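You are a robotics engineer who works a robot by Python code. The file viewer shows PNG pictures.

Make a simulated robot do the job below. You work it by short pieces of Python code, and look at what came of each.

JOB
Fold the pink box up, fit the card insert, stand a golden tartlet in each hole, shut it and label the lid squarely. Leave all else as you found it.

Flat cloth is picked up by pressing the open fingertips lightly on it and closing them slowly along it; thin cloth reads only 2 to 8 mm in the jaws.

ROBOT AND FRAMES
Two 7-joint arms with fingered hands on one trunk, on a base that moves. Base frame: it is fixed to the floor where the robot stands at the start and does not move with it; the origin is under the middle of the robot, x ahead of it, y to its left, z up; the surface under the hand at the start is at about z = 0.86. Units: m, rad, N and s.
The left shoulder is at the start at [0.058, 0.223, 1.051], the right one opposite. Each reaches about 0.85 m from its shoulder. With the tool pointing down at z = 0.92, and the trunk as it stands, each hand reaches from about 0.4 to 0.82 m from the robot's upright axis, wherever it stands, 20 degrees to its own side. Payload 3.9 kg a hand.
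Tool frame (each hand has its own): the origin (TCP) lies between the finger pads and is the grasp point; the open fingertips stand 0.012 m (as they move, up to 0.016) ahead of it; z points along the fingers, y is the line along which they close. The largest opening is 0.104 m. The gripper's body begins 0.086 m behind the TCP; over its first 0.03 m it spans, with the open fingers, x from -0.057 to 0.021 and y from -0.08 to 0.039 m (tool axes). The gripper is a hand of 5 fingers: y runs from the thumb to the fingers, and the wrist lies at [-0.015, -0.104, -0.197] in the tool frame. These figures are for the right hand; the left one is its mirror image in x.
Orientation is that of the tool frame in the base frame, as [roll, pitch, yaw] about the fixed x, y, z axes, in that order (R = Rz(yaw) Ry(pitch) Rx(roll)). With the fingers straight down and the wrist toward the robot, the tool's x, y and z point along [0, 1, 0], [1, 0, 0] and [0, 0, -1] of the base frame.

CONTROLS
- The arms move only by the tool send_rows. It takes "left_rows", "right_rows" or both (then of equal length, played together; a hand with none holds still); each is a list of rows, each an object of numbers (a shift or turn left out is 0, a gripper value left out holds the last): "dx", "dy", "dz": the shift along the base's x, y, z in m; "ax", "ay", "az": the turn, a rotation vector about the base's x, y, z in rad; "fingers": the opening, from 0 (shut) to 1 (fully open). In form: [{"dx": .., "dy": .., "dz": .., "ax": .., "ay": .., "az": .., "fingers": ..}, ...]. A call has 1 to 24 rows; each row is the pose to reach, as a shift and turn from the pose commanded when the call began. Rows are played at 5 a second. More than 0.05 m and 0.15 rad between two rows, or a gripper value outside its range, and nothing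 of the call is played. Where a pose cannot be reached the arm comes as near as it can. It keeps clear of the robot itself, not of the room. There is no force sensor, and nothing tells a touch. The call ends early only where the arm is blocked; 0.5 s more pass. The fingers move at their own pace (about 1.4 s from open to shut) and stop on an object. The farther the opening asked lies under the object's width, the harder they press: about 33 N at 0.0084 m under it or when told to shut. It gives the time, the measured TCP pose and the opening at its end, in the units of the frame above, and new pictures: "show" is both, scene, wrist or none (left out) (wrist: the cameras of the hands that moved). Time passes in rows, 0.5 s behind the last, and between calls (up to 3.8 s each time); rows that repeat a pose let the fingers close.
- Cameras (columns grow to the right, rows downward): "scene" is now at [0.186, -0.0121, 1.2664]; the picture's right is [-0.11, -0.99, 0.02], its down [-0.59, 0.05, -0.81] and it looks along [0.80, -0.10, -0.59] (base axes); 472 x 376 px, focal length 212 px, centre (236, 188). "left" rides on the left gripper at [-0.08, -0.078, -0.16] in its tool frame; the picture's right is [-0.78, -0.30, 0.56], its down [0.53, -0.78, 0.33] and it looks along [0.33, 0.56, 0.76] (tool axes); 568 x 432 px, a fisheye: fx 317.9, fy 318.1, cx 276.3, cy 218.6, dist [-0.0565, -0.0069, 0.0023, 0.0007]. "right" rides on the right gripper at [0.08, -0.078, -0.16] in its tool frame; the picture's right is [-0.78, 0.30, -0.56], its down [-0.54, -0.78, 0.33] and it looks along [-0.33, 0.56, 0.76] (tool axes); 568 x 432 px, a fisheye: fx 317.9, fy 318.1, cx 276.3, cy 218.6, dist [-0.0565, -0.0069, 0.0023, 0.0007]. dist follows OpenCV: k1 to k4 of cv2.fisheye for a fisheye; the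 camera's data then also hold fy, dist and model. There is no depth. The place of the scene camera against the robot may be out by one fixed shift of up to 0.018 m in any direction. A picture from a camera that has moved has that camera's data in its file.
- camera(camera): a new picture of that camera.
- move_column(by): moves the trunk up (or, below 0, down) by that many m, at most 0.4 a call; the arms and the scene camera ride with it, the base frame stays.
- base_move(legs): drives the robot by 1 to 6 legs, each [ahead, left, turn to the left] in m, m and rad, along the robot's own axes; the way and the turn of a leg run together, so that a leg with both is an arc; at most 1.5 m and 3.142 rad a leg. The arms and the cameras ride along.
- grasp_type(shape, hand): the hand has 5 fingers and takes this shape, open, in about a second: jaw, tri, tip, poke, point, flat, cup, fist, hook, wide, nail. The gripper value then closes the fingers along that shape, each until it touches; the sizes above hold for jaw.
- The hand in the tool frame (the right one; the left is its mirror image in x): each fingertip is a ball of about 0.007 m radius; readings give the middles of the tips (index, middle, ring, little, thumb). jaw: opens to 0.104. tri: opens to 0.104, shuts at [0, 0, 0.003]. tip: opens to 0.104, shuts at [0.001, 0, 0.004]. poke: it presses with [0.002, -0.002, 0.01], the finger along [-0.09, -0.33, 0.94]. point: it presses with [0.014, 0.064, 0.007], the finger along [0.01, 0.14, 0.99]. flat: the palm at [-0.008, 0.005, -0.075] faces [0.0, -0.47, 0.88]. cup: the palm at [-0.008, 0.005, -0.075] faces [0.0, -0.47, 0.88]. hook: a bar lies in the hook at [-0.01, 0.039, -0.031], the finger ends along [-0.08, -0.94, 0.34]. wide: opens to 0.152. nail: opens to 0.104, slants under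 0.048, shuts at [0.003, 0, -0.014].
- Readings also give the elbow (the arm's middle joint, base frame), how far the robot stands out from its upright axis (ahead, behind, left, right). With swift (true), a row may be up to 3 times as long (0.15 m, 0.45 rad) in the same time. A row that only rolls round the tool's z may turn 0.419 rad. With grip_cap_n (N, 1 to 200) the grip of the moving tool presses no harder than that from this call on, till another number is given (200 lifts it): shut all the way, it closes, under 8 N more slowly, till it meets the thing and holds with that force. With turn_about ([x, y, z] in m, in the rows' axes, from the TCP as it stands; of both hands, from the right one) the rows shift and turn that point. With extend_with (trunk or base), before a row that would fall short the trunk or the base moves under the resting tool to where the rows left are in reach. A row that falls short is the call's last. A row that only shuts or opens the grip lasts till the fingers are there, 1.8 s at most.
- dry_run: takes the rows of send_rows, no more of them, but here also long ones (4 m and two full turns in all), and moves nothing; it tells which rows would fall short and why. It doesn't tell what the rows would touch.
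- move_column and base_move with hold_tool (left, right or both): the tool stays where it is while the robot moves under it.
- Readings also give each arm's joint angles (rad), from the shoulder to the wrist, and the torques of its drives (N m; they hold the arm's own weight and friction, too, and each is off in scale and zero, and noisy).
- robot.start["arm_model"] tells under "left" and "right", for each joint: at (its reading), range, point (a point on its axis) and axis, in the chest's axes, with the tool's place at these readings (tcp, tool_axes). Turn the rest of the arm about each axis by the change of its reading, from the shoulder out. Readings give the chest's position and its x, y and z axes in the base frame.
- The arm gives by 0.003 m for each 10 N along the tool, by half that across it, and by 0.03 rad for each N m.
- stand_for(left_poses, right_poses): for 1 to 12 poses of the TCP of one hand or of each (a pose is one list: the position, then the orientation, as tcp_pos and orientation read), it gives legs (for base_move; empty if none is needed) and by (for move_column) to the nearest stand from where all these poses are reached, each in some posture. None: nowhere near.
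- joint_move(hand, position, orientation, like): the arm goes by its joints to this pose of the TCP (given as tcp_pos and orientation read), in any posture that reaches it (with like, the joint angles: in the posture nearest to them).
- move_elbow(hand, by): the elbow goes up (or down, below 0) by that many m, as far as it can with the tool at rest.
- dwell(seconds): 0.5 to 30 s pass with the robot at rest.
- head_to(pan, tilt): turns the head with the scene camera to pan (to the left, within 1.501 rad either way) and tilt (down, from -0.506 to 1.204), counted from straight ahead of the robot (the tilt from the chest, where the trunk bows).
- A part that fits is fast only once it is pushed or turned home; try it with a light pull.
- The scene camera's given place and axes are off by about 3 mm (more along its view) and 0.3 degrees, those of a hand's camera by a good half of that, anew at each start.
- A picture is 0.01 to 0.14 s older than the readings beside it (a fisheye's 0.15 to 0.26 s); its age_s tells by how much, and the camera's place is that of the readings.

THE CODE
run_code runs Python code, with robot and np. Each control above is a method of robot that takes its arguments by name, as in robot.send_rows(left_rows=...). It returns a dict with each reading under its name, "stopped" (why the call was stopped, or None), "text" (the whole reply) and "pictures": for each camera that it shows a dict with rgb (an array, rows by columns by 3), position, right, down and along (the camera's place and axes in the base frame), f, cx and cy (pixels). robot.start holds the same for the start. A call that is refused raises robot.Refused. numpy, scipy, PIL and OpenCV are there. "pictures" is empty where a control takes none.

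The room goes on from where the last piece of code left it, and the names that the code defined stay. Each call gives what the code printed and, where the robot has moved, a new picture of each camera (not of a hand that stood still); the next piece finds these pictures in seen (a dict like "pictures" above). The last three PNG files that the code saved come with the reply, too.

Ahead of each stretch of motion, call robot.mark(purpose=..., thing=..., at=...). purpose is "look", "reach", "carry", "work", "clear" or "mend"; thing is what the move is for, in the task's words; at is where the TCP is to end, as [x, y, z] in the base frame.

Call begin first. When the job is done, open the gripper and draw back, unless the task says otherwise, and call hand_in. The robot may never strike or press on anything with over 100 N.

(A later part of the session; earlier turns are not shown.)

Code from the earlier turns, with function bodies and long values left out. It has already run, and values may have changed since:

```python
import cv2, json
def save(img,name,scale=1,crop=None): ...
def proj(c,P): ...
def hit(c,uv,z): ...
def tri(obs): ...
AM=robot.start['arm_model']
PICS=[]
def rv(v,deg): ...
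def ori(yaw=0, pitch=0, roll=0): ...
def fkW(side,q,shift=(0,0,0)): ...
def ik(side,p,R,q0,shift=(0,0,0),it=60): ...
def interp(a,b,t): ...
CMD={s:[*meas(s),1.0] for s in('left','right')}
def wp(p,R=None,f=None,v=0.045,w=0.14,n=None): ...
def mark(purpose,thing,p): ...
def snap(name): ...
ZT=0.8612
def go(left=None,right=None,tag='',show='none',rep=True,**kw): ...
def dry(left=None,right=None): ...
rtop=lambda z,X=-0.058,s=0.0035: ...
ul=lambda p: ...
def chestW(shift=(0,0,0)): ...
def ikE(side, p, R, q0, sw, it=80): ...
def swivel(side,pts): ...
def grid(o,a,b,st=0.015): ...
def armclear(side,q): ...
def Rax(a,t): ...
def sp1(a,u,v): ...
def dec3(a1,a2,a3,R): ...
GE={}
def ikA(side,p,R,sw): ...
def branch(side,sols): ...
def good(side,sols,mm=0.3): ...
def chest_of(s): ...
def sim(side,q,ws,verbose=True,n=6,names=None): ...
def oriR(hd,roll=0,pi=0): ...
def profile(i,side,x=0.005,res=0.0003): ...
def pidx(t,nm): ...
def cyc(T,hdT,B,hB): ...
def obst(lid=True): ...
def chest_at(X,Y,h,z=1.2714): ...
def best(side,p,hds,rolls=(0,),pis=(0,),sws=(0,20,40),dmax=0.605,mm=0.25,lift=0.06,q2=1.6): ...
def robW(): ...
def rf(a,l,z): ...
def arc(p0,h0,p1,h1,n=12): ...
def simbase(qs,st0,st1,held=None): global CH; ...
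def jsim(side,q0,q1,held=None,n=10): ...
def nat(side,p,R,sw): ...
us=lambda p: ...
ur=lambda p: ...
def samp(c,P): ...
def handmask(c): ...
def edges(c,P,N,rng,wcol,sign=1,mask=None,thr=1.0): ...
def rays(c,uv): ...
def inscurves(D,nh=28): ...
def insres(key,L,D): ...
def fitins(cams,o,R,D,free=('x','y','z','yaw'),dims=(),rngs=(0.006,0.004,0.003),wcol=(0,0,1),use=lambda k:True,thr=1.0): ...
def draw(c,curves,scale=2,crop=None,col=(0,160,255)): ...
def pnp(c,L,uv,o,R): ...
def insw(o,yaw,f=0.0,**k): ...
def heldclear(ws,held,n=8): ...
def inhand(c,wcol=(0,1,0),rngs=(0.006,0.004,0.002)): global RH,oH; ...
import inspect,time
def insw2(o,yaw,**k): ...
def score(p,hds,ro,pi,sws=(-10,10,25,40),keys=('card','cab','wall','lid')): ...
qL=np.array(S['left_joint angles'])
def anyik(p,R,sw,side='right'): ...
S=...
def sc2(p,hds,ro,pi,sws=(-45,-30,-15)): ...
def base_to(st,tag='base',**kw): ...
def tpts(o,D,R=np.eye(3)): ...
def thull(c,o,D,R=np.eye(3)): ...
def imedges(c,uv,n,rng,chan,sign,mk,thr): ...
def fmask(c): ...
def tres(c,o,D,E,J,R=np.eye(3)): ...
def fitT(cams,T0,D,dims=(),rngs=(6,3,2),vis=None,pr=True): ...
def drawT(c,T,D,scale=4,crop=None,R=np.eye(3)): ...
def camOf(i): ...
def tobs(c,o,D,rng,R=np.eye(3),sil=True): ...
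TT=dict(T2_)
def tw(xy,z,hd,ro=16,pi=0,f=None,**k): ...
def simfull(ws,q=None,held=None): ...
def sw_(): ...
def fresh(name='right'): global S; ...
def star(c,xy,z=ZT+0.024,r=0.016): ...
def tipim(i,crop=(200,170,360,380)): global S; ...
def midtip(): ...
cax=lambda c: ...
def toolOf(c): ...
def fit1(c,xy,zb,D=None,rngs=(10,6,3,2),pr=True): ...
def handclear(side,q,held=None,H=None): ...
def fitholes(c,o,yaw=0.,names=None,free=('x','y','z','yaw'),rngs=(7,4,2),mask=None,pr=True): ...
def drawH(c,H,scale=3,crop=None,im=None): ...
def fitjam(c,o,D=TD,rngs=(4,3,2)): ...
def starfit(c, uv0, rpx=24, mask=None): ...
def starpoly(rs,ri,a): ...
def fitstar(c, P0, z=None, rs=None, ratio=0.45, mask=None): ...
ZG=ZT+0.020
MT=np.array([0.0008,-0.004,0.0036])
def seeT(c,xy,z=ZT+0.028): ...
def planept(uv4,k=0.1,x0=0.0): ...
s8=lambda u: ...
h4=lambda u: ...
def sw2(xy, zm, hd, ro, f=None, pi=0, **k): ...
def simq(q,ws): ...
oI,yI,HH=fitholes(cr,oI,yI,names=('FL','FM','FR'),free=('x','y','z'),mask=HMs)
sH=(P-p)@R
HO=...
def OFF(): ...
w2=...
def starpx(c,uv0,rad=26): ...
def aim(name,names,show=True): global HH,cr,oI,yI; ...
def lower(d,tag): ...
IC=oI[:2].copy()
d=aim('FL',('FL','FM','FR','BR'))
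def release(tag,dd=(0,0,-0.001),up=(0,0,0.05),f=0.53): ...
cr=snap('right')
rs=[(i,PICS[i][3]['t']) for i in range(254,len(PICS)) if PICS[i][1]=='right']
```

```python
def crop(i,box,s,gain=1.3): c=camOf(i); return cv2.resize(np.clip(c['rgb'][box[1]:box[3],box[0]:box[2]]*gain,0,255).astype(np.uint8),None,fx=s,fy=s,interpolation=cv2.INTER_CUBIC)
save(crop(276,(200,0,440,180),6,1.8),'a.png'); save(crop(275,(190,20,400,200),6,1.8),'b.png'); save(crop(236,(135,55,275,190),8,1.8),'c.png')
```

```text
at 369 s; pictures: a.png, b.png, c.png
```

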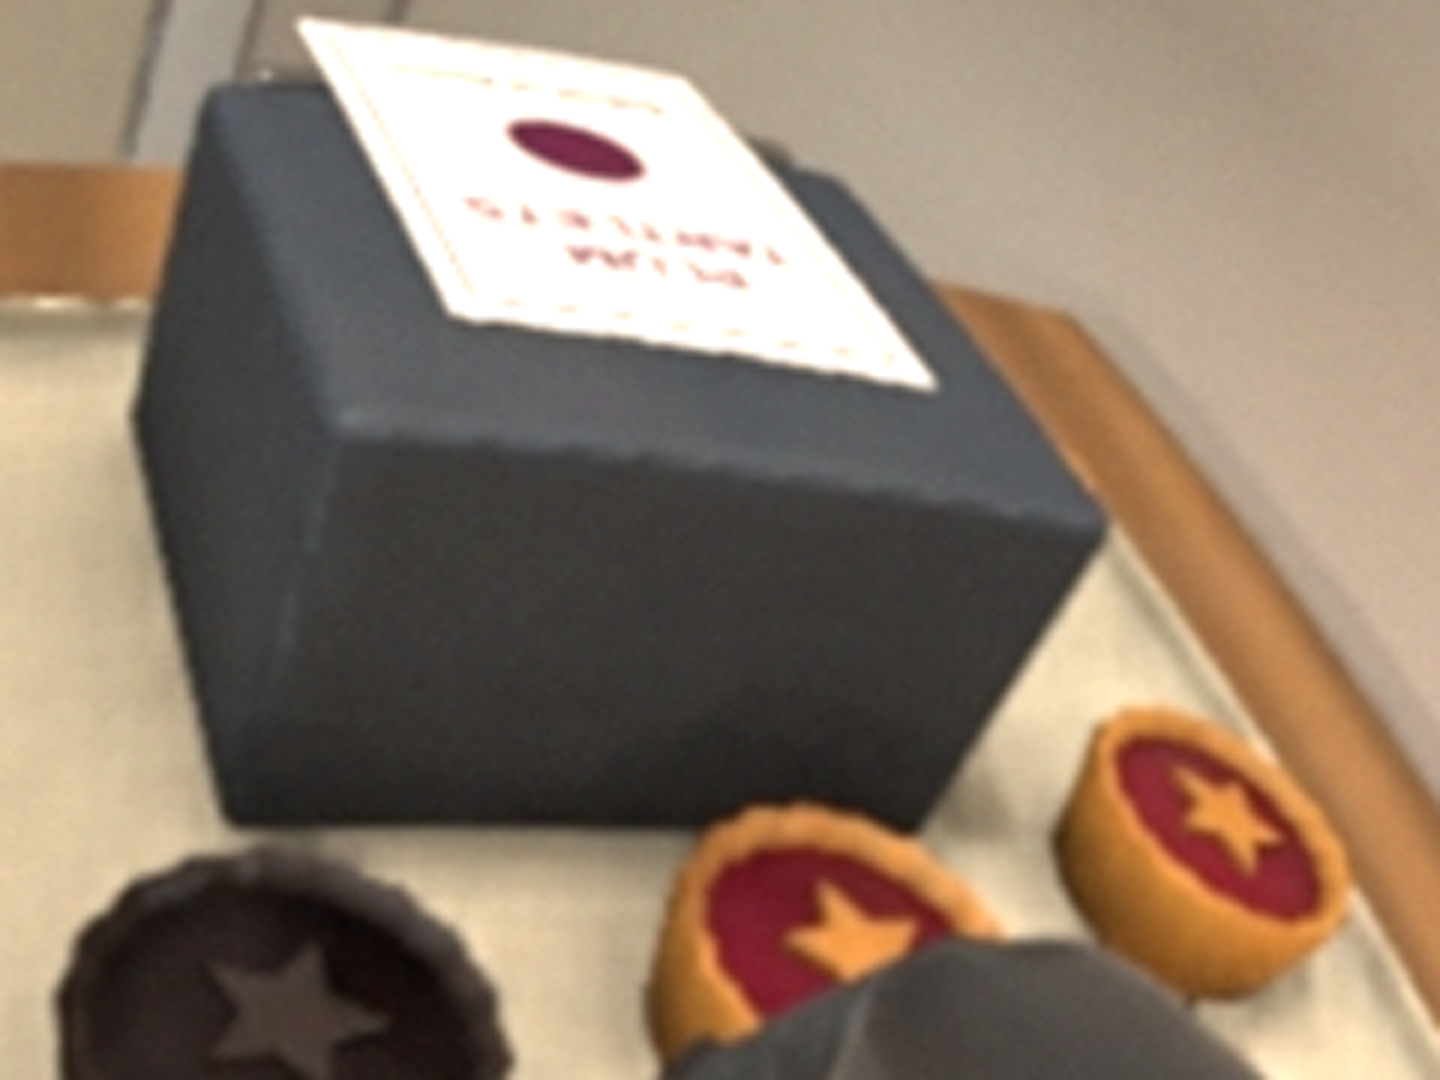

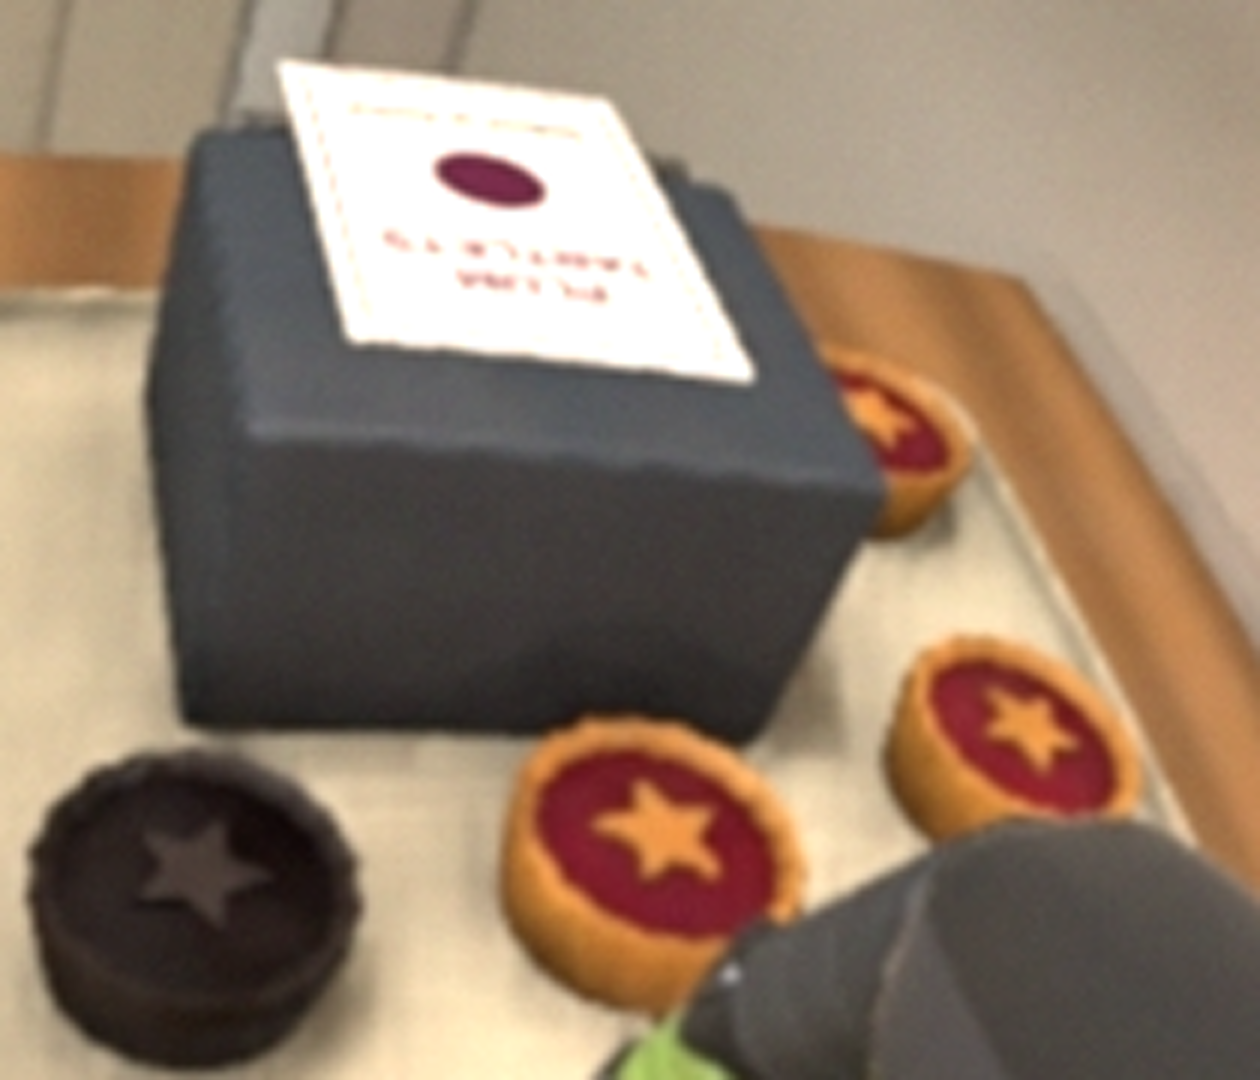

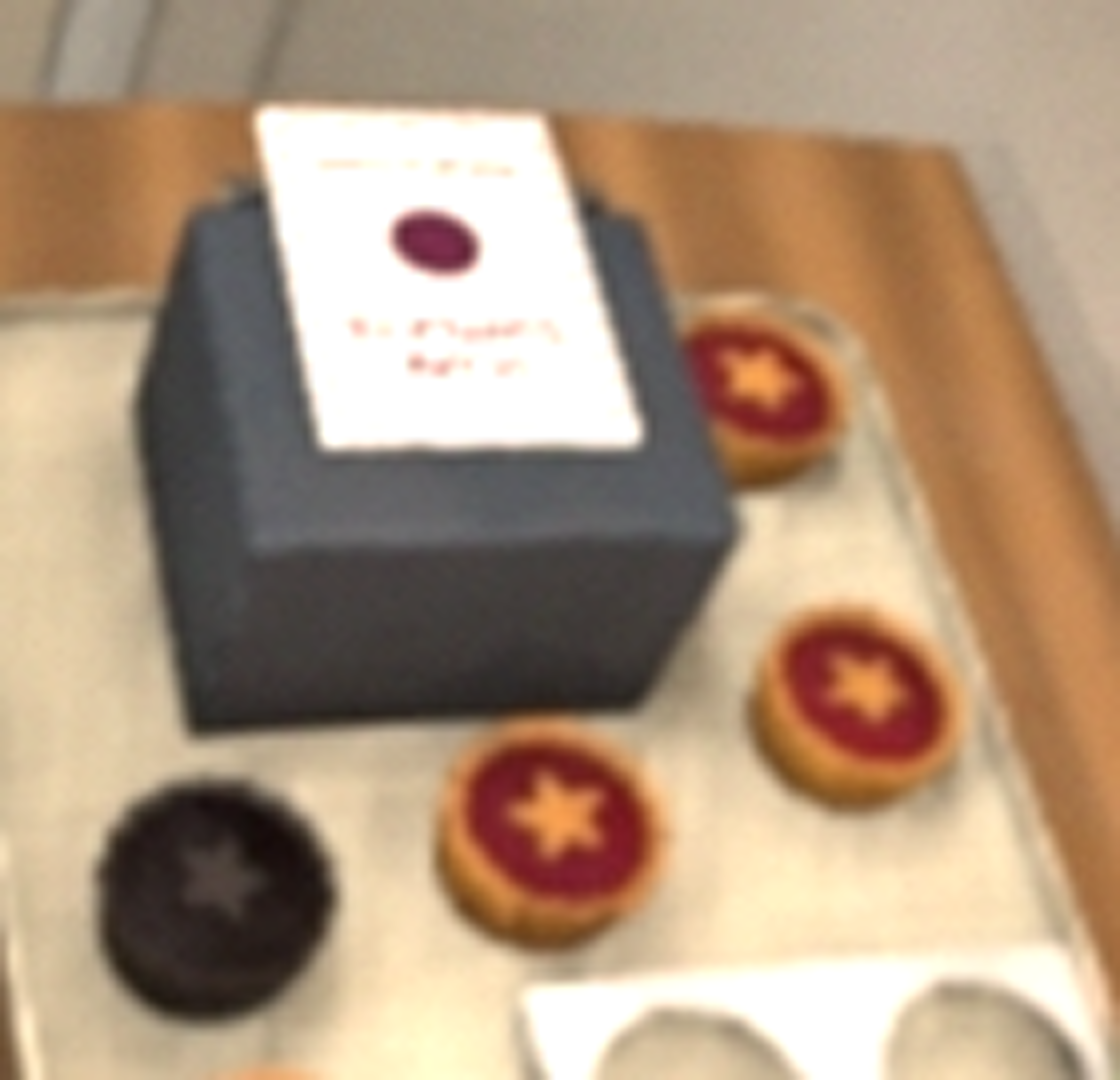

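```python
U={276:lambda u:(np.array(u)+0.5)/6-0.5+[200,0],275:lambda u:(np.array(u)+0.5)/6-0.5+[190,20],236:lambda u:(np.array(u)+0.5)/8-0.5+[135,55]}
pts={'lab_far_l':((298,18),(278,60),(255,107)),'lab_far_r':((682,77),(608,100),(545,115)),'lab_near_l':((452,315),(350,342),(322,448)),'lab_near_r':((938,388),(755,382),(643,440)),
 'dot':((575,150),(490,180),(435,241)),'top_near_l':((338,428),(250,432),(255,548)),'top_near_r':((1108,522),(884,485),(738,528)),'top_far_l':((208,88),(195,135),(192,212)),'top_far_r':((838,176),(728,190),(638,215)),
 'bot_near_l':((228,826),(185,724),(192,738)),'bot_near_r':((918,834),(755,742),(640,708)),'bot_far_l':((132,412),(146,392),(135,410)),'bar_r':((785,148),(680,163),(595,192))}
DP={}
for k,v in pts.items():
    p,e=tri([(camOf(i),U[i](u)) for i,u in zip((276,275,236),v)]); DP[k]=p; print(k,(p-[0,0,ZT]).round(4),np.round(e,1))
for k in('T4','T5','T6'):
    for i in (236,238,239,275,268):
        if k=='T6' and i in(275,268): continue
        P,r_,m_,n=fitstar(camOf(i),np.r_[TT[k],0],z=ZT+0.028); print(k,i,P[:2].round(4),'%.2f'%m_)
print('burnt',hit(camOf(276),U[276]((295,1010)),ZT+0.028))
```

```text
lab_far_l [0.3366 1.0782 0.0785] [1.1 1.2 0.3]
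lab_far_r [0.4143 1.0796 0.0776] [0.7 1.4 0.6]
lab_near_l [0.3359 0.9622 0.079 ] [0.9 1.2 0.3]
lab_near_r [0.4138 0.9643 0.0779] [1.2 1.7 0.5]
dot [0.3754 1.0297 0.0779] [0.9 1.3 0.4]
top_near_l [0.3166 0.9374 0.0759] [0.2 1.  0.6]
top_near_r [0.4319 0.9381 0.0766] [1.9 1.6 0.6]
top_far_l [0.3157 1.0404 0.0772] [0.4 1.2 0.6]
top_far_r [0.4321 1.042  0.0777] [0.8 1.2 0.3]
bot_near_l [0.3154 0.9348 0.0087] [0.9 1.  0.6]
bot_near_r [0.4312 0.9356 0.0081] [1.2 1.4 0.6]
bot_far_l [0.3143 1.0345 0.0128] [0.2 0.7 0.5]
bar_r [0.422  1.048  0.0792] [1.5 1.1 0.4]
T4 236 [0.3933 0.8944] 0.14
T4 238 [0.3933 0.8967] 0.19
T4 239 [0.3918 0.8969] 0.14
T4 275 [0.3911 0.8936] 0.15
T4 268 [0.3944 0.8948] 0.34
T5 236 [0.4847 0.9275] 0.12
T5 238 [0.4857 0.9299] 0.12
T5 239 [0.4832 0.9296] 0.12
T5 275 [0.4823 0.9322] 0.40
T5 268 [0.4831 0.9295] 0.74
T6 236 [0.4852 1.0317] 0.17
T6 238 [0.4862 1.0352] 0.18
T6 239 [0.4833 1.0338] 0.20
burnt [0.311  0.8851 0.8892]
at 369 s; pictures: none, as the robot has not moved
```

```python
TT['T4']=np.array([0.393,0.895]); TT['T5']=np.array([0.484,0.929]); TT['T6']=np.array([0.485,1.034])
HS_=np.array([(0,0.029,0.0035,.007),(0,0.036,-0.006,.008),(0.002,0.038,-0.018,.0085),(0.003,0.039,-0.026,.009),(0.004,0.039,-0.034,.009),(0.007,0.034,-0.055,.010),(0.01,0.027,-0.08,.012),
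 (0,-0.036,0.004,.008),(0.001,-0.042,-0.009,.010),(0.003,-0.045,-0.02,.0105),(0.004,-0.046,-0.03,.011),(0.005,-0.047,-0.04,.012),(0.006,-0.048,-0.05,.014),(0.007,-0.048,-0.07,.02),
 (-0.008,0.027,-0.029,.009),(-0.008,0.013,-0.034,.009),(-0.008,0.002,-0.031,.008),(-0.008,0.027,-0.055,.01),
 (-0.026,0.026,-0.034,.009),(-0.025,0.013,-0.038,.008),(-0.025,0.002,-0.038,.008),(-0.026,0.027,-0.06,.01),
 (-0.042,0.02,-0.046,.008),(-0.039,0.0,-0.048,.007),(-0.045,0.024,-0.07,.01),(-0.045,0.025,-0.095,.014),(0.008,0.025,-0.095,.014),(0.08,-0.078,-0.165,0.025)])
def boxd(P,lo,hi): return np.linalg.norm(np.maximum(np.maximum(lo-P,P-hi),0),axis=1)+np.minimum(np.maximum(lo-P,P-hi).max(1),0)
def hsph(R,c,op=0.):
    H=HS_.copy(); H[:7,1]+=op*np.array([1,.9,.75,.65,.55,.3,0]); H[7:14,1]-=op*np.array([1,.9,.8,.7,.6,.5,.3])
    return c+(H[:,:3]-[0.0008,-0.0045,0.0036])@R.T,H[:,3]
def holeclear(name,hd,ro,pi=0,zm=0.025,off=(0,0),op=0.002):
    c=np.r_[HO[name]-IC+off,zm]; P,r=hsph(ori(hd,pi,ro),c,op)
    d={'R':boxd(P,np.array([-.09,-0.122,0]),np.array([.09,-0.1115,0.056])),'L':boxd(P,np.array([-.09,0.1115,0]),np.array([.09,0.122,0.056])),
       'F':boxd(P+np.c_[0.08*P[:,2],0*P[:,:2]],np.array([-.080,-0.12,0]),np.array([-0.077,0.12,0.055])),'B':boxd(P-np.c_[0.08*P[:,2],0*P[:,:2]],np.array([0.0755,-0.15,0]),np.array([0.079,0.15,0.26]))}
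    return {k:(round(float((v-r).min()),4),int((v-r).argmin())) for k,v in d.items() if (v-r).min()<0.02}
print('BL as done',holeclear('BL',-54,16),'BM',holeclear('BM',-55,18),'FL',holeclear('FL',42,20))
for name,hds in(('BR',range(-60,-20,5)),('BR',range(35,75,5)),('FR',range(25,65,5)),('FR',range(-60,-20,5))):
    for ro in(-15,-8,0,8,16):
        b=max((min([v[0] for v in holeclear(name,hd,ro,pi).values()]),hd,pi) for hd in hds for pi in(-4,0,4)); print(name,'roll',ro,b,holeclear(name,b[1],ro,b[2]))
```

```text
BL as done {'L': (-0.0051, 9), 'B': (0.0121, 1)} BM {'B': (0.013, 1)} FL {'L': (0.0036, 1), 'F': (0.0037, 9)}
BR roll -15 (-0.0041, -45, 4) {'R': (0.0075, 1), 'B': (-0.0041, 26)}
BR roll -8 (0.002, -50, 4) {'R': (0.0039, 1), 'B': (0.002, 4)}
BR roll 0 (0.0008, -40, 4) {'R': (0.0008, 18), 'B': (0.0011, 3)}
BR roll 8 (-0.0037, -60, 4) {'R': (-0.0037, 3), 'B': (0.0157, 2)}
BR roll 16 (-0.0083, -60, 4) {'R': (-0.0083, 18), 'B': (0.0173, 1)}
BR roll -15 (0.0042, 40, 4) {'R': (0.0095, 8), 'B': (0.0042, 22)}
BR roll -8 (-0.0011, 35, 4) {'R': (0.0114, 8), 'B': (-0.0011, 24)}
BR roll 0 (-0.0083, 50, -4) {'R': (0.0031, 9), 'B': (-0.0083, 25)}
BR roll 8 (-0.0078, 70, 0) {'R': (-0.0074, 10), 'B': (-0.0078, 21)}
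BR roll 16 (-0.0077, 50, -4) {'R': (-0.0019, 10), 'B': (-0.0077, 23)}
FR roll -15 (0.0011, 60, -4) {'R': (0.002, 8), 'F': (0.0011, 10)}
FR roll -8 (0.0027, 55, -4) {'R': (0.0029, 9), 'F': (0.0027, 10)}
FR roll 0 (0.0031, 50, -4) {'R': (0.0031, 9), 'F': (0.0036, 9)}
FR roll 8 (0.003, 45, -4) {'R': (0.003, 9), 'F': (0.0037, 9)}
FR roll 16 (0.0018, 40, -4) {'R': (0.0018, 10), 'F': (0.0036, 9)}
FR roll -15 (0.0052, -45, 0) {'R': (0.0064, 1), 'F': (0.0052, 8)}
FR roll -8 (0.0039, -50, 4) {'R': (0.0039, 1), 'F': (0.0058, 8)}
FR roll 0 (0.0008, -50, 4) {'R': (0.0008, 18), 'F': (0.0044, 9)}
FR roll 8 (-0.0037, -60, 4) {'R': (-0.0037, 3), 'F': (0.0076, 10)}
FR roll 16 (-0.0083, -60, 4) {'R': (-0.0083, 18), 'F': (0.0011, 22)}
at 369 s; pictures: none, as the robot has not moved
```

```python
DLO,DHI=np.array([0.3150,0.9350,0]),np.array([0.4325,1.050,0.078])
def pickclear(k,hd,ro,pi=0,op=0.007):
    P,r=hsph(ori(hd,pi,ro),np.r_[TT[k],0.020],op); c=(boxd(P,DLO,DHI)-r).min()
    for o,xy in list(TT.items())+[('b',np.array([0.311,0.885]))]:
        if o in(k,'T1','T2','T3'): continue
        dd=np.hypot(np.maximum(np.linalg.norm(P[:,:2]-xy,axis=1)-0.027,0),np.maximum(P[:,2]-0.028,0))-r; c=min(c,dd.min())
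    return round(float(c),4)
for k,ros in(('T4',(5,15,25)),('T5',(-15,-8,0)),('T6',(0,8,16))):
    for ro in ros: print(k,ro,[(hd,pickclear(k,hd,ro)) for hd in range(10,101,10)])
def sc3(k,hds,ros,sws=(0,10,20,30,40),pi=0):
    sh=chestW()[0]+chestW()[1]@GE['right']['P'][1]; b=(-9,)
    for hd in hds:
      for ro in ros:
        if pickclear(k,hd,ro)<0.004: continue
        w=tw(TT[k],ZG,hd,ro,pi); d=np.linalg.norm(w['p']+w['R']@GE['right']['wt']-sh)
        if d>0.617: continue
        for sw in sws:
            cc,mm=9,9
            for dz in(0,0.07):
                s=nat('right',w['p']+[0,0,dz],w['R'],sw)
                if s is None: mm=-1; break
                mm=min(mm,s[0]); cc=min(cc,*armclear('right',s[1])[0].values())
            if mm>0.2 and cc>b[0]: b=(cc,hd,ro,sw,round(mm,2),round(d,3))
    return b
print(GE['right']['P'][[1,3,5]], np.linalg.norm(GE['right']['P'][3]-GE['right']['P'][1])+np.linalg.norm(GE['right']['P'][5]-GE['right']['P'][3]))
for Y in(0.70,0.78,0.86,0.94,1.02):
    for h in(45,60,75,90):
        CH=chest_at(-0.317,Y,h); print(Y,h,sc3('T4',(20,30,40),(8,16,25)),sc3('T5',(30,45,60,75),(-10,)),sc3('T6',(50,60,70,80),(0,8)))
CH=None
```

```text
T4 5 [(10, 0.0029), (20, 0.0053), (30, 0.0075), (40, 0.0004), (50, -0.0056), (60, -0.0104), (70, -0.014), (80, -0.0163), (90, -0.0171), (100, -0.0164)]
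T4 15 [(10, 0.0031), (20, 0.0062), (30, 0.0113), (40, 0.0042), (50, -0.0022), (60, -0.0078), (70, -0.0123), (80, -0.0154), (90, -0.0171), (100, -0.0173)]
T4 25 [(10, 0.0033), (20, 0.0071), (30, 0.0127), (40, 0.0056), (50, -0.0008), (60, -0.0061), (70, -0.0106), (80, -0.0145), (90, -0.0171), (100, -0.0181)]
T5 -15 [(10, -0.0121), (20, -0.0096), (30, -0.0065), (40, -0.0002), (50, 0.0075), (60, 0.0156), (70, 0.0237), (80, 0.0218), (90, 0.0172), (100, 0.0136)]
T5 -8 [(10, -0.0105), (20, -0.0044), (30, 0.0006), (40, 0.0074), (50, 0.0148), (60, 0.0224), (70, 0.0269), (80, 0.0242), (90, 0.0233), (100, 0.0204)]
T5 0 [(10, -0.004), (20, 0.0031), (30, 0.0095), (40, 0.0165), (50, 0.0237), (60, 0.0308), (70, 0.0283), (80, 0.0246), (90, 0.0232), (100, 0.0244)]
T6 0 [(10, -0.0087), (20, -0.0074), (30, -0.0048), (40, -0.0008), (50, 0.0042), (60, 0.0089), (70, 0.0148), (80, 0.0215), (90, 0.0245), (100, 0.0257)]
T6 8 [(10, -0.0074), (20, -0.0049), (30, -0.001), (40, 0.004), (50, 0.0101), (60, 0.0168), (70, 0.0237), (80, 0.0251), (90, 0.0245), (100, 0.0262)]
T6 16 [(10, -0.0061), (20, -0.0023), (30, 0.0027), (40, 0.0088), (50, 0.0157), (60, 0.0228), (70, 0.0269), (80, 0.0246), (90, 0.0246), (100, 0.0268)]
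[[ 0.0373 -0.2231  0.0003]
 [ 0.2973 -0.4082  0.0766]
 [ 0.4266 -0.2122  0.2682]] 0.6312114291228499
0.7 45 (0.016, 40, 16, 40, 0.21, np.float64(0.599)) (-9,) (-9,)
0.7 60 (0.04, 40, 16, 30, 0.25, np.float64(0.553)) (-9,) (-9,)
0.7 75 (0.047, 30, 8, 30, 0.73, np.float64(0.496)) (0.044, 45, -10, 30, 0.22, np.float64(0.579)) (-9,)
0.7 90 (0.061, 40, 16, 40, 0.34, np.float64(0.505)) (0.059, 45, -10, 40, 0.33, np.float64(0.555)) (0.022, 50, 0, 30, 0.43, np.float64(0.61))
0.78 45 (0.019, 30, 8, 30, 0.31, np.float64(0.55)) (-9,) (-9,)
0.78 60 (0.024, 30, 8, 20, 0.39, np.float64(0.506)) (0.031, 45, -10, 30, 0.35, np.float64(0.587)) (-9,)
0.78 75 (0.056, 40, 16, 40, 0.34, np.float64(0.507)) (0.031, 45, -10, 20, 0.49, np.float64(0.554)) (0.025, 50, 0, 30, 0.41, np.float64(0.606))
0.78 90 (0.045, 30, 16, 40, 0.31, np.float64(0.482)) (0.065, 45, -10, 40, 0.35, np.float64(0.537)) (-9,)
0.86 45 (0.019, 40, 16, 30, 0.28, np.float64(0.558)) (0.019, 45, -10, 40, 0.21, np.float64(0.608)) (-9,)
0.86 60 (0.031, 40, 16, 30, 0.58, np.float64(0.523)) (0.035, 60, -10, 30, 0.23, np.float64(0.578)) (0.02, 50, 0, 40, 0.21, np.float64(0.615))
0.86 75 (0.039, 30, 16, 40, 0.39, np.float64(0.487)) (0.068, 45, -10, 40, 0.78, np.float64(0.539)) (0.028, 50, 8, 30, 0.27, np.float64(0.6))
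0.86 90 (0.031, 30, 8, 40, 0.21, np.float64(0.47)) (0.067, 45, -10, 40, 0.31, np.float64(0.531)) (-9,)
0.94 45 (-0.002, 40, 16, 20, 0.62, np.float64(0.554)) (0.018, 45, -10, 30, 0.37, np.float64(0.591)) (-9,)
0.94 60 (0.028, 30, 8, 40, 0.73, np.float64(0.49)) (0.017, 45, -10, 20, 0.66, np.float64(0.555)) (0.027, 50, 0, 30, 0.35, np.float64(0.595))
0.94 75 (0.026, 30, 8, 40, 0.37, np.float64(0.478)) (0.061, 45, -10, 40, 0.39, np.float64(0.536)) (0.029, 70, 0, 30, 0.23, np.float64(0.599))
0.94 90 (-9,) (0.055, 45, -10, 40, 0.27, np.float64(0.536)) (0.059, 50, 0, 40, 0.22, np.float64(0.562))
1.02 45 (-0.011, 40, 16, 20, 0.49, np.float64(0.561)) (0.019, 45, -10, 30, 0.32, np.float64(0.585)) (-9,)
1.02 60 (0.016, 30, 8, 40, 0.51, np.float64(0.501)) (-9,) (0.022, 60, 0, 30, 0.28, np.float64(0.6))
1.02 75 (0.012, 30, 8, 40, 0.3, np.float64(0.498)) (0.05, 45, -10, 40, 0.29, np.float64(0.544)) (-9,)
1.02 90 (-9,) (0.042, 45, -10, 40, 0.22, np.float64(0.553)) (0.032, 50, 0, 30, 0.27, np.float64(0.567))
at 369 s; pictures: none, as the robot has not moved
```

```python
def relocate(w,st0,st1):
    Rz=rv([0,0,1],st1[2]-st0[2]); return wp(np.r_[st1[:2],0]+Rz@(w['p']-np.r_[st0[:2],0]),Rz@w['R'],w['f'])
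def simh(q,ws,n=4):
    cur=fkW('right',q)[:2]; q=np.array(q,float); c={}; mm=9; ee=0; q6=-9
    for w in ws:
        for t in np.linspace(0,1,n+1)[1:]:
            q,e,m,pts=ik('right',*interp(cur,(w['p'],w['R']),t),q); mm=min(mm,m); ee=max(ee,e); q6=max(q6,q[5])
            for k,v in list(armclear('right',q)[0].items())+list(handclear('right',q).items()): c[k]=min(c.get(k,9),v)
        cur=(w['p'],w['R'])
    return q,c,round(mm,2),round(ee,3),round(q6,2),round(swivel('right',pts))
def OFF(): return np.array([0.001,0.002,-0.003])
def outtrip(q0,st0,F,k,hd,ro,Cxy,hdC,pre,zC=1.16,verbose=False):
    global CH
    Cw=tw(Cxy,zC,hdC,ro); C0=relocate(Cw,F,st0)
    CH=chest_at(*st0); a=simh(q0,pre+[C0]); sb=simbase({'left':qL,'right':a[0]},st0,F); sb.pop('Xmax')
    CH=chest_at(*F); mid=tw(np.array(Cxy)*0.5+TT[k]*0.5,1.04,(hd+hdC)/2,ro)
    b=simh(a[0],[mid,tw(TT[k],ZT+0.105,hd,ro),tw(TT[k],ZG,hd,ro)]); CH=None
    sc=min(min(a[1].values()),min(list(sb.values())+[9]),min(b[1].values()))
    if max(a[3],b[3])>0.002 or min(a[2],b[2])<0.12 or max(a[4],b[4])>-0.25: sc-=1
    if verbose: print(C0['p'].round(3),a[0].round(1),a[1:],'\n',sb,'\n',b[0].round(1),b[1:])
    return round(sc,3),a,b
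qn=np.array(S['right_joint angles']); (x,y),h=robW(); st0=(x,y,h); t0=time.time(); res=[]
for F in [(-0.317,Y,h_) for Y in(0.70,0.78) for h_ in(60,68,76)]:
    for Cxy in([0.28,0.74],[0.28,0.82]):
        for hdC in(45,70):
            sc,a,b=outtrip(qn,st0,F,'T4',32,18,Cxy,hdC,[tw(HO['FL']+[-0.01,-0.01],1.0,42,20)]); res.append((sc,F,Cxy,hdC,a[2:],b[2:],b[1]))
res.sort(key=lambda r:-r[0]); [print(r) for r in res[:10]]; print(time.time()-t0)
```

```text
(0.009, (-0.317, 0.7, 68), [0.28, 0.74], 45, (np.float64(0.26), np.float64(0.0), np.float64(-0.63), 25), (np.float64(0.34), np.float64(0.0), np.float64(-0.26), 0), {'card': 0.009, 'cab': 0.034, 'wall': 0.133, 'lid': 0.099})
(0.009, (-0.317, 0.7, 68), [0.28, 0.82], 45, (np.float64(0.32), np.float64(0.0), np.float64(-0.57), 27), (np.float64(0.45), np.float64(0.0), np.float64(-0.32), -1), {'card': 0.009, 'cab': 0.035, 'wall': 0.133, 'lid': 0.099})
(0.001, (-0.317, 0.7, 60), [0.28, 0.82], 45, (np.float64(0.32), np.float64(0.0), np.float64(-0.71), 3), (np.float64(0.66), np.float64(0.0), np.float64(-0.62), -7), {'card': 0.001, 'cab': 0.035, 'wall': 0.133, 'lid': 0.096})
(0.001, (-0.317, 0.78, 60), [0.28, 0.82], 45, (np.float64(0.32), np.float64(0.0), np.float64(-0.69), 20), (np.float64(0.53), np.float64(0.0), np.float64(-0.45), 9), {'card': 0.001, 'cab': 0.035, 'wall': 0.133, 'lid': 0.136})
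(-0.002, (-0.317, 0.7, 60), [0.28, 0.74], 45, (np.float64(0.32), np.float64(0.0), np.float64(-0.69), 20), (np.float64(0.55), np.float64(0.0), np.float64(-0.55), -16), {'card': -0.002, 'cab': 0.034, 'wall': 0.133, 'lid': 0.089})
(-0.008, (-0.317, 0.78, 60), [0.28, 0.74], 45, (np.float64(0.31), np.float64(0.0), np.float64(-0.72), 22), (np.float64(0.39), np.float64(0.0), np.float64(-0.36), 3), {'card': -0.008, 'cab': 0.034, 'wall': 0.133, 'lid': 0.126})
(-0.013, (-0.317, 0.7, 60), [0.28, 0.74], 70, (np.float64(0.32), np.float64(0.0), np.float64(-0.73), 3), (np.float64(0.74), np.float64(0.0), np.float64(-0.51), 5), {'card': 0.009, 'cab': -0.008, 'wall': 0.133, 'lid': 0.111})
(-0.013, (-0.317, 0.7, 68), [0.28, 0.74], 70, (np.float64(0.32), np.float64(0.0), np.float64(-0.73), 13), (np.float64(0.5), np.float64(0.0), np.float64(-0.39), 16), {'card': 0.027, 'cab': -0.008, 'wall': 0.133, 'lid': 0.133})
(-0.013, (-0.317, 0.78, 60), [0.28, 0.74], 70, (np.float64(0.32), np.float64(0.0), np.float64(-0.73), 9), (np.float64(0.52), np.float64(0.0), np.float64(-0.37), 17), {'card': 0.014, 'cab': -0.008, 'wall': 0.133, 'lid': 0.153})
(-0.015, (-0.317, 0.7, 60), [0.28, 0.82], 70, (np.float64(0.32), np.float64(0.0), np.float64(-0.73), -8), (np.float64(0.86), np.float64(0.0), np.float64(-0.51), 5), {'card': 0.01, 'cab': -0.007, 'wall': 0.133, 'lid': 0.112})
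6.512590646743774
at 369 s; pictures: none, as the robot has not moved
```

```python
def swmap(side,w,sws=(0,10,20,30,40,50),dz=0.0):
    out=[]
    for sw in sws:
        s=[x for x in ikA(side,w['p']+[0,0,dz],w['R'],sw) if x[1][5]<0 and x[1][0]>0.2]
        if not s: out.append('   --    '); continue
        s=s[0]; out.append('%4.0f/%4.2f/%3.1f'%(1000*min(armclear(side,s[1])[0].values()),s[0],-s[1][5]))
    return ' '.join(out)
for k,hd,ro,Fs in(('T4',35,18,[(0.62,60),(0.62,72),(0.70,60),(0.70,72),(0.78,66),(0.62,85)]),('T5',55,-8,[(0.70,80),(0.78,72),(0.86,72),(0.78,85),(0.94,75)]),('T6',58,5,[(0.78,85),(0.86,75),(0.86,88),(0.94,70),(0.94,85)])):
    for Y,h_ in Fs:
        CH=chest_at(-0.317,Y,h_); w=tw(TT[k],ZG,hd,ro); print(k,Y,h_,swmap('right',w)); print('          ',swmap('right',w,dz=0.08))
CH=None
```

```text
T4 0.62 60   10/0.91/0.5   16/0.91/0.5   23/0.79/0.4   30/0.53/0.3   38/0.30/0.2   42/0.08/0.2
             47/1.08/0.7   60/0.93/0.6   70/0.63/0.5   78/0.35/0.4   85/0.10/0.3   87/-0.11/0.2
T4 0.62 72   24/1.14/0.6   31/1.14/0.5   40/1.09/0.4   49/0.62/0.3   57/0.22/0.2   61/-0.07/0.1
             56/1.19/0.7   68/1.16/0.6   80/0.58/0.5   76/0.04/0.4   69/-0.27/0.2   66/-0.46/0.1
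T4 0.7 60    7/1.13/0.5   16/1.13/0.4   27/0.89/0.3   39/0.53/0.2   48/0.22/0.2   53/-0.03/0.1
             42/1.20/0.7   58/1.06/0.6   71/0.58/0.5   83/0.19/0.3   83/-0.10/0.2   78/-0.31/0.1
T4 0.7 72   11/-0.56/0.6   22/-0.38/0.4   35/-0.20/0.3   49/1.01/0.2   59/-0.02/0.1   65/-0.37/0.0
             44/-0.21/0.7   61/-0.08/0.6   76/0.88/0.4   82/-0.14/0.3   71/-0.20/0.2   67/-0.21/0.1
T4 0.78 66  -10/-0.51/0.6    5/-0.50/0.4   22/-0.26/0.3   40/1.05/0.2   51/-0.13/0.1   60/-0.46/0.1
             28/-0.10/0.7   50/0.07/0.6   67/0.80/0.4   81/0.87/0.3   84/-0.07/0.2   74/-0.13/0.1
T4 0.62 85   23/-0.19/0.6   32/-0.23/0.5   44/-0.24/0.3   56/-0.13/0.2   64/0.95/0.1   69/-0.12/0.0
             54/0.22/0.7   68/0.36/0.6   82/0.64/0.5   72/0.80/0.3   63/0.77/0.2   60/-0.19/0.1
T5 0.7 80  -13/-0.30/0.6    8/0.92/0.5   28/0.92/0.5   46/0.92/0.4   61/0.41/0.3   71/-0.01/0.2
             28/-0.56/0.8   53/-0.38/0.7   77/0.77/0.6   68/-0.42/0.5   58/-0.54/0.4   52/-0.43/0.3
T5 0.78 72  -19/-0.35/0.6    5/0.98/0.5   27/0.98/0.4   47/0.86/0.4   61/0.30/0.3   73/-0.07/0.2
             23/-0.46/0.7   50/1.08/0.6   76/0.52/0.5   73/-0.31/0.5   61/-0.54/0.4   53/-0.47/0.3
T5 0.86 72  -22/-0.32/0.6    2/-0.40/0.5   26/-0.50/0.4   46/-0.50/0.3   63/-0.16/0.3   77/-0.57/0.2
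             19/0.14/0.7   48/0.31/0.6   75/0.69/0.5   74/0.86/0.4   63/-0.36/0.3   52/-0.03/0.3
T5 0.78 85  -21/0.07/0.6    6/0.05/0.5   31/0.06/0.4   52/0.12/0.3   69/0.31/0.2   76/0.34/0.2
             21/0.45/0.7   51/0.52/0.6   79/0.64/0.5   70/0.71/0.4   57/0.71/0.3   48/0.46/0.2
T5 0.94 75  -26/0.17/0.6   -4/0.14/0.5   18/0.14/0.5   39/0.18/0.4   58/0.29/0.3   73/-0.15/0.3
             20/0.51/0.8   46/0.56/0.6   70/0.62/0.5   81/0.65/0.4   68/0.42/0.4   57/0.02/0.3
T6 0.78 85  -15/-0.32/0.7   -2/0.61/0.7   11/0.55/0.6   23/0.33/0.6   33/0.08/0.6   42/-0.17/0.5
             27/-0.40/0.8   46/-0.50/0.7   64/-0.49/0.7   64/-0.34/0.6   63/-0.54/0.6   56/-0.43/0.5
T6 0.86 75  -18/0.67/0.7   -3/0.67/0.7   12/0.54/0.6   25/0.31/0.6   37/0.06/0.6   47/-0.20/0.6
             23/-0.36/0.8   44/0.84/0.7   63/0.64/0.7   64/0.18/0.6   64/-0.25/0.6   56/-0.48/0.6
T6 0.86 88  -20/0.01/0.7   -1/-0.06/0.7   17/-0.12/0.6   34/-0.17/0.6   49/-0.20/0.5   62/-0.23/0.5
             22/0.42/0.8   45/0.45/0.8   64/0.52/0.7   64/0.40/0.6   59/0.14/0.6   49/-0.15/0.5
T6 0.94 70  -22/0.72/0.8   -5/0.71/0.7   11/0.50/0.7   26/0.27/0.6   39/0.02/0.6   51/-0.24/0.6
             20/-0.52/0.9   41/-0.26/0.8   62/0.59/0.7   64/-0.05/0.7   64/-0.43/0.6   58/-0.54/0.6
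T6 0.94 85  -23/0.16/0.8   -4/0.10/0.7   15/0.05/0.7   33/0.01/0.6   49/-0.01/0.6   61/-0.26/0.6
             19/0.51/0.9   43/0.52/0.8   64/0.55/0.7   64/0.34/0.7   62/0.08/0.6   52/-0.19/0.6
at 369 s; pictures: none, as the robot has not moved
```

```python
def twS(side,xy,z,hd,ro,pi=0,f=None,off=(0,0,0),**k):
    R=ori(hd,pi,ro); M=MT*[(-1 if side=='left' else 1),1,1]; return wp(np.r_[xy[:2],z]-R@M+off,R,f,**k)
def pickclearS(side,k,hd,ro,pi=0,op=0.007,gone=('T1','T2','T3')):
    R=ori(hd,pi,ro)@np.diag([-1 if side=='left' else 1,1,1]); P,r=hsph(R,np.r_[TT[k],0.020],op); c=(boxd(P,DLO,DHI)-r).min()
    for o,xy in list(TT.items())+[('b',np.array([0.311,0.885]))]:
        if o==k or o in gone: continue
        dd=np.hypot(np.maximum(np.linalg.norm(P[:,:2]-xy,axis=1)-0.027,0),np.maximum(P[:,2]-0.028,0))-r; c=min(c,dd.min())
    return round(float(c),4)
def prof(side,w,sws):
    out=[]
    for sw in sws:
        s=[x for x in ikA(side,w['p'],w['R'],sw) if x[0]>0.25 and x[1][5]*SG6[side]>0.33]
        out.append(min(armclear(side,s[0][1])[0].values()) if s else -1)
    return np.array(out)
print(np.array(S['left_joint angles']),AM['left']['range'])
SG6={'right':-1,'left':np.sign(S['left_joint angles'][5])}
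t0=time.time(); res=[]; sws=(-10,0,10,20,30,40)
for Y in(0.54,0.60,0.66,0.72):
    for h_ in(54,62,70,78):
        CH=chest_at(-0.317,Y,h_)
        for hd in(30,40):
            for ro in(8,16,24,32):
                if pickclearS('right','T4',hd,ro)<0.004: continue
                pr=prof('right',twS('right',TT['T4'],ZG,hd,ro),sws); win=max((min(pr[i:i+3]),sws[i+1]) for i in range(len(sws)-2)); res.append((win,Y,h_,hd,ro,(pr*1000).round().astype(int).tolist()))
CH=None; res.sort(key=lambda r:-r[0][0]); [print(r) for r in res[:14]]; print(time.time()-t0)
```

```text
[ 1.264  1.119 -0.89   2.246  1.415 -1.391  0.468] [[-1.15192, 2.96706], [-0.40143, 2.56563], [-2.56563, 2.56563], [0.03491, 2.51327], [-2.86234, 2.86234], [-2.00713, 2.00713], [-3.00197, 3.00197]]
((np.float64(0.036), 10), 0.54, 78, 40, 24, [31, 36, 40, 44, -1000, -1000])
((np.float64(0.036), 10), 0.54, 78, 40, 32, [34, 36, 39, 41, -1000, -1000])
((np.float64(0.035), 10), 0.6, 78, 40, 32, [31, 35, 39, 44, -1000, -1000])
((np.float64(0.033), 20), 0.6, 78, 30, 16, [18, 25, 33, 43, 52, -1000])
((np.float64(0.032), 20), 0.54, 78, 30, 16, [20, 26, 32, 40, 47, -1000])
((np.float64(0.032), 0), 0.54, 78, 30, 24, [32, 35, 39, -1000, -1000, -1000])
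((np.float64(0.03), 10), 0.54, 78, 40, 16, [25, 30, 36, 43, -1000, -1000])
((np.float64(0.03), 10), 0.6, 78, 40, 16, [23, 30, 38, 47, -1000, -1000])
((np.float64(0.029), 10), 0.6, 70, 40, 24, [25, 29, 35, 40, -1000, -1000])
((np.float64(0.029), 10), 0.6, 70, 40, 32, [26, 29, 32, 36, -1000, -1000])
((np.float64(0.029), 20), 0.6, 78, 30, 8, [8, 17, 29, 42, 50, -1000])
((np.float64(0.029), 0), 0.6, 78, 40, 24, [29, 34, 40, -1000, -1000, -1000])
((np.float64(0.028), 20), 0.6, 70, 30, 16, [15, 21, 28, 37, 46, -1000])
((np.float64(0.028), 0), 0.6, 78, 30, 24, [28, 32, 38, -1000, -1000, -1000])
2.6657323837280273
at 369 s; pictures: none, as the robot has not moved
```

```python
sws=(-45,-30,-15,0,15,30)
for k in('T6','T5'):
    print(k,[(hd,ro,pickclearS('left',k,hd,ro,gone=('T1','T2','T3','T4')+(('T6',) if k=='T5' else ()))) for ro in(-8,-16) for hd in(-40,-50,-60,-70,-80)])
    res=[]
    for X,Y in((-0.317,1.0),(-0.317,1.1),(-0.317,1.2),(-0.30,1.3),(-0.25,1.38),(-0.18,1.44)):
        for h_ in(-25,-40,-55,-70):
            CH=chest_at(X,Y,h_)
            for hd in(-50,-62,-75):
                for ro in(-8,-16):
                    if pickclearS('left',k,hd,ro,gone=('T1','T2','T3','T4')+(('T6',) if k=='T5' else ()))<0.006: continue
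                    pr=prof('left',twS('left',TT[k],ZG,hd,ro),sws); win=max((min(pr[i:i+4]),sws[i+1]) for i in range(len(sws)-3)); res.append((win,X,Y,h_,hd,ro,(pr*1000).round().astype(int).tolist()))
    CH=None; res.sort(key=lambda r:(-min(r[0][0],0.045),r[2],-r[3])); [print(r) for r in res[:10]]
```

```text
T6 [(-40, -8, 0.0101), (-50, -8, 0.0175), (-60, -8, 0.0248), (-70, -8, 0.0296), (-80, -8, 0.0254), (-40, -16, 0.0157), (-50, -16, 0.0233), (-60, -16, 0.0302), (-70, -16, 0.0304), (-80, -16, 0.0258)]
((np.float64(0.058), -15), -0.317, 1.0, -55, -50, -8, [48, 58, 66, 66, 66, -1000])
((np.float64(0.058), -15), -0.317, 1.0, -70, -50, -8, [43, 58, 66, 66, 66, -1000])
((np.float64(0.066), -15), -0.317, 1.1, -55, -50, -8, [66, 66, 66, 66, 66, -1000])
((np.float64(0.066), 0), -0.317, 1.1, -70, -50, -8, [66, 66, 66, 66, 66, 66])
((np.float64(0.054), -15), -0.317, 1.1, -70, -50, -16, [54, 54, 54, 54, 54, -1000])
((np.float64(0.058), -15), -0.317, 1.1, -70, -62, -8, [58, 58, 58, 58, 58, -1000])
((np.float64(0.066), 0), -0.317, 1.2, -70, -50, -8, [66, 66, 66, 66, 66, 66])
((np.float64(0.054), -15), -0.317, 1.2, -70, -50, -16, [54, 54, 54, 54, 54, -1000])
((np.float64(0.058), -15), -0.317, 1.2, -70, -62, -8, [58, 58, 58, 58, 58, -1000])
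((np.float64(0.066), 0), -0.3, 1.3, -70, -50, -8, [66, 66, 66, 66, 66, 66])
T5 [(-40, -8, 0.003), (-50, -8, 0.0091), (-60, -8, 0.0159), (-70, -8, 0.0228), (-80, -8, 0.0302), (-40, -16, 0.0078), (-50, -16, 0.0147), (-60, -16, 0.0218), (-70, -16, 0.0294), (-80, -16, 0.0371)]
((np.float64(0.043), 0), -0.317, 1.1, -70, -50, -8, [23, 34, 43, 50, 56, 60])
((np.float64(0.019), -15), -0.317, 1.1, -70, -50, -16, [11, 19, 26, 31, 35, -1000])
((np.float64(0.016), 0), -0.317, 1.0, -70, -50, -8, [-8, 6, 16, 27, 38, 48])
((np.float64(0.01), -15), -0.317, 1.1, -70, -62, -8, [1, 10, 17, 23, 27, -1000])
((np.float64(-0.006), -15), -0.317, 1.0, -70, -50, -16, [-19, -6, 3, 13, 21, -1000])
((np.float64(-0.009), -15), -0.317, 1.0, -55, -50, -8, [-18, -9, -1, 7, 13, -1000])
((np.float64(-0.012), -15), -0.317, 1.0, -70, -62, -8, [-25, -12, -1, 10, 21, -1000])
((np.int64(-1), 0), -0.317, 1.0, -25, -50, -8, [-1000, -1000, -1000, -1000, -1000, -1000])
((np.int64(-1), 0), -0.317, 1.0, -25, -50, -16, [-1000, -1000, -1000, -1000, -1000, -1000])
((np.int64(-1), 0), -0.317, 1.0, -25, -62, -8, [-1000, -1000, -1000, -1000, -1000, -1000])
at 369 s; pictures: none, as the robot has not moved
```

```python
res=[]; sws=(-10,0,10,20,30,40)
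for Y in(0.56,0.62,0.68,0.74,0.80):
    for h_ in(70,78,86,94):
        CH=chest_at(-0.317,Y,h_)
        for hd in(30,40,50,60):
            for ro in(0,8,16):
                if pickclearS('right','T5',hd,ro,gone=('T1','T2','T3','T4'))<0.006: continue
                pr=prof('right',twS('right',TT['T5'],ZG,hd,ro),sws); win=max((min(pr[i:i+3]),sws[i+1]) for i in range(len(sws)-2)); res.append((win,Y,h_,hd,ro,(pr*1000).round().astype(int).tolist()))
CH=None; res.sort(key=lambda r:-r[0][0]); [print(r) for r in res[:10]]
def simhold(side,q,st0,st1,n=8):
    global CH
    CH=chest_at(*st0); p,R=fkW(side,q)[:2]; c={}; mm=9; ee=0
    for t in np.linspace(0,1,n+1)[1:]:
        CH=chest_at(*(np.array(st0)*(1-t)+np.array(st1)*t)); q,e,m,pts=ik(side,p,R,q); mm=min(mm,m); ee=max(ee,e)
        for k,v in armclear(side,q)[0].items(): c[k]=min(c.get(k,9),v)
    CH=None; return q,c,round(mm,2),round(ee,3),round(swivel(side,pts))
qn=np.array(S['right_joint angles']); (x,y),h=robW(); st0=(x,y,h)
for stg in([0.32,0.66],[0.335,0.72]):
    ws=[tw([0.10,0.38],0.96,42,20),tw([0.115,0.46],0.975,42,20),tw([0.19,0.55],0.975,42,20),tw([0.30,0.61],0.96,44,24),tw(stg,0.945,44,26)]
    a=simh(qn,ws); print(a[0].round(1),a[1:])
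    for F in[(-0.317,0.57,78),(-0.317,0.60,72)]:
        b=simhold('right',a[0],st0,F); print('  ',F,b[0].round(1),b[1:])
        CH=chest_at(*F); c=simh(b[0],[tw(TT['T4']+[0,-0.012],ZG+0.04,38,26),tw(TT['T4'],ZG,38,26)]); CH=None; print('      ',c[0].round(1),c[1:])
```

```text
((np.float64(0.034), 30), 0.68, 86, 30, 0, [-34, -11, 12, 34, 54, 67])
((np.float64(0.03), 30), 0.62, 94, 30, 0, [-32, -11, 10, 30, 48, 61])
((np.float64(0.028), 30), 0.68, 78, 30, 0, [-32, -12, 9, 28, 46, 59])
((np.float64(0.028), 30), 0.68, 86, 50, 0, [-31, -11, 9, 28, 46, 61])
((np.float64(0.027), 30), 0.62, 94, 40, 0, [-30, -11, 9, 27, 45, 59])
((np.float64(0.027), 30), 0.74, 70, 30, 0, [-38, -16, 6, 27, 46, 58])
((np.float64(0.026), 30), 0.68, 78, 40, 0, [-31, -11, 8, 26, 43, 57])
((np.float64(0.025), 30), 0.62, 86, 30, 0, [-29, -11, 8, 25, 41, 53])
((np.float64(0.024), 30), 0.62, 94, 50, 0, [-28, -11, 7, 24, 39, 53])
((np.float64(0.024), 30), 0.8, 70, 50, 0, [-40, -18, 4, 24, 44, 58])
[ 1.1  0.8 -1.3  1.   2.  -0.9 -0.3] ({'card': 0.061, 'cab': 0.163, 'wall': 0.192, 'lid': 0.026}, np.float64(0.32), np.float64(0.0), np.float64(-0.53), -8)
   (-0.317, 0.57, 78) [ 1.3  2.1 -2.   1.7  2.5 -0.3 -0.5] ({'card': 0.061, 'cab': 0.13, 'wall': 0.211, 'lid': 0.033}, np.float64(0.32), np.float64(0.0), 32)
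       [ 0.8  1.3 -1.4  1.   2.2 -0.3  0.1] ({'card': 0.047, 'cab': 0.088, 'wall': 0.123, 'lid': 0.092}, np.float64(0.35), np.float64(0.0), np.float64(-0.19), 24)
   (-0.317, 0.6, 72) [ 1.3  2.  -2.   1.7  2.5 -0.3 -0.5] ({'card': 0.061, 'cab': 0.134, 'wall': 0.211, 'lid': 0.034}, np.float64(0.31), np.float64(0.0), 31)
       [ 1.   1.2 -1.5  1.   2.1 -0.3  0.1] ({'card': 0.041, 'cab': 0.099, 'wall': 0.123, 'lid': 0.09}, np.float64(0.38), np.float64(0.0), np.float64(-0.24), 21)
[ 1.2  0.6 -1.3  0.8  1.9 -0.9 -0.3] ({'card': 0.056, 'cab': 0.163, 'wall': 0.177, 'lid': 0.026}, np.float64(0.32), np.float64(0.0), np.float64(-0.53), -11)
   (-0.317, 0.57, 78) [ 1.2  1.9 -1.9  1.6  2.5 -0.2 -0.4] ({'card': 0.071, 'cab': 0.102, 'wall': 0.196, 'lid': 0.053}, np.float64(0.32), np.float64(0.0), 33)
       [ 0.8  1.3 -1.4  1.   2.2 -0.3  0.1] ({'card': 0.047, 'cab': 0.085, 'wall': 0.123, 'lid': 0.113}, np.float64(0.38), np.float64(0.0), np.float64(-0.21), 24)
   (-0.317, 0.6, 72) [ 1.1  1.8 -1.8  1.6  2.5 -0.3 -0.4] ({'card': 0.071, 'cab': 0.109, 'wall': 0.196, 'lid': 0.055}, np.float64(0.32), np.float64(0.0), 33)
       [ 0.9  1.2 -1.4  1.   2.1 -0.3  0.2] ({'card': 0.039, 'cab': 0.098, 'wall': 0.123, 'lid': 0.107}, np.float64(0.45), np.float64(0.0), np.float64(-0.25), 19)
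at 369 s; pictures: none, as the robot has not moved
```

```python
F4=(-0.317,0.60,70)
ws=[tw([0.10,0.38],0.96,42,20,f=0.56),tw([0.115,0.46],0.975,42,20,f=0.6),tw([0.19,0.55],0.978,42,20),tw([0.30,0.61],0.962,44,18),tw([0.34,0.71],0.945,44,18)]
a=simh(qn,ws); print(a[1:]); b=simhold('right',a[0],st0,F4); print(b[0].round(1),b[1:])
CH=chest_at(*F4); c=simh(b[0],[tw(TT['T4']+[0,-0.012],ZG+0.04,36,18),tw(TT['T4'],ZG,36,18)]); CH=None; print(c[0].round(1),c[1:])
print(simbase({'left':qL},st0,F4))
assert dry(right=ws)
mark('reach','golden tartlet',np.r_[TT['T4'],ZG])
r=go(right=ws,tag='stg4'); print('sw',sw_(),armclear('right',np.array(S['right_joint angles']))[0])
```

```text
({'card': 0.04, 'cab': 0.157, 'wall': 0.179, 'lid': 0.032}, np.float64(0.32), np.float64(0.0), np.float64(-0.53), -9)
[ 0.9  1.8 -1.5  1.7  1.9 -0.2  0.2] ({'card': 0.057, 'cab': 0.106, 'wall': 0.2, 'lid': 0.062}, np.float64(0.78), np.float64(0.0), 33)
[ 0.9  1.2 -1.2  1.1  1.4 -0.5  0.6] ({'card': 0.029, 'cab': 0.101, 'wall': 0.13, 'lid': 0.094}, np.float64(0.89), np.float64(0.0), np.float64(-0.28), 9)
{'Xmax': np.float64(-0.317)}
right every row is in reach
stg4 rows 13 t 372.4
right tcp [0.3426 0.7159 0.9484] meas-cmd mm [-2.6  2.4  3.2] rot deg [-0.3  0.1  0.2] w 0.0621 q [1.182, 0.682, -1.276, 1.004, 1.693, -0.836, -0.143] elbow [0.08 0.41 1.17]
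   tips [[0.369, 0.7427, 0.9444], [0.3552, 0.6964, 0.9908], [0.3657, 0.6821, 0.9929], [0.3746, 0.6703, 0.9972], [0.3146, 0.6887, 0.9455]]
sw -10.203942398156233 {'card': 0.052, 'cab': 0.157, 'wall': 0.206, 'lid': 0.086}
at 372 s; pictures: scene, right
```

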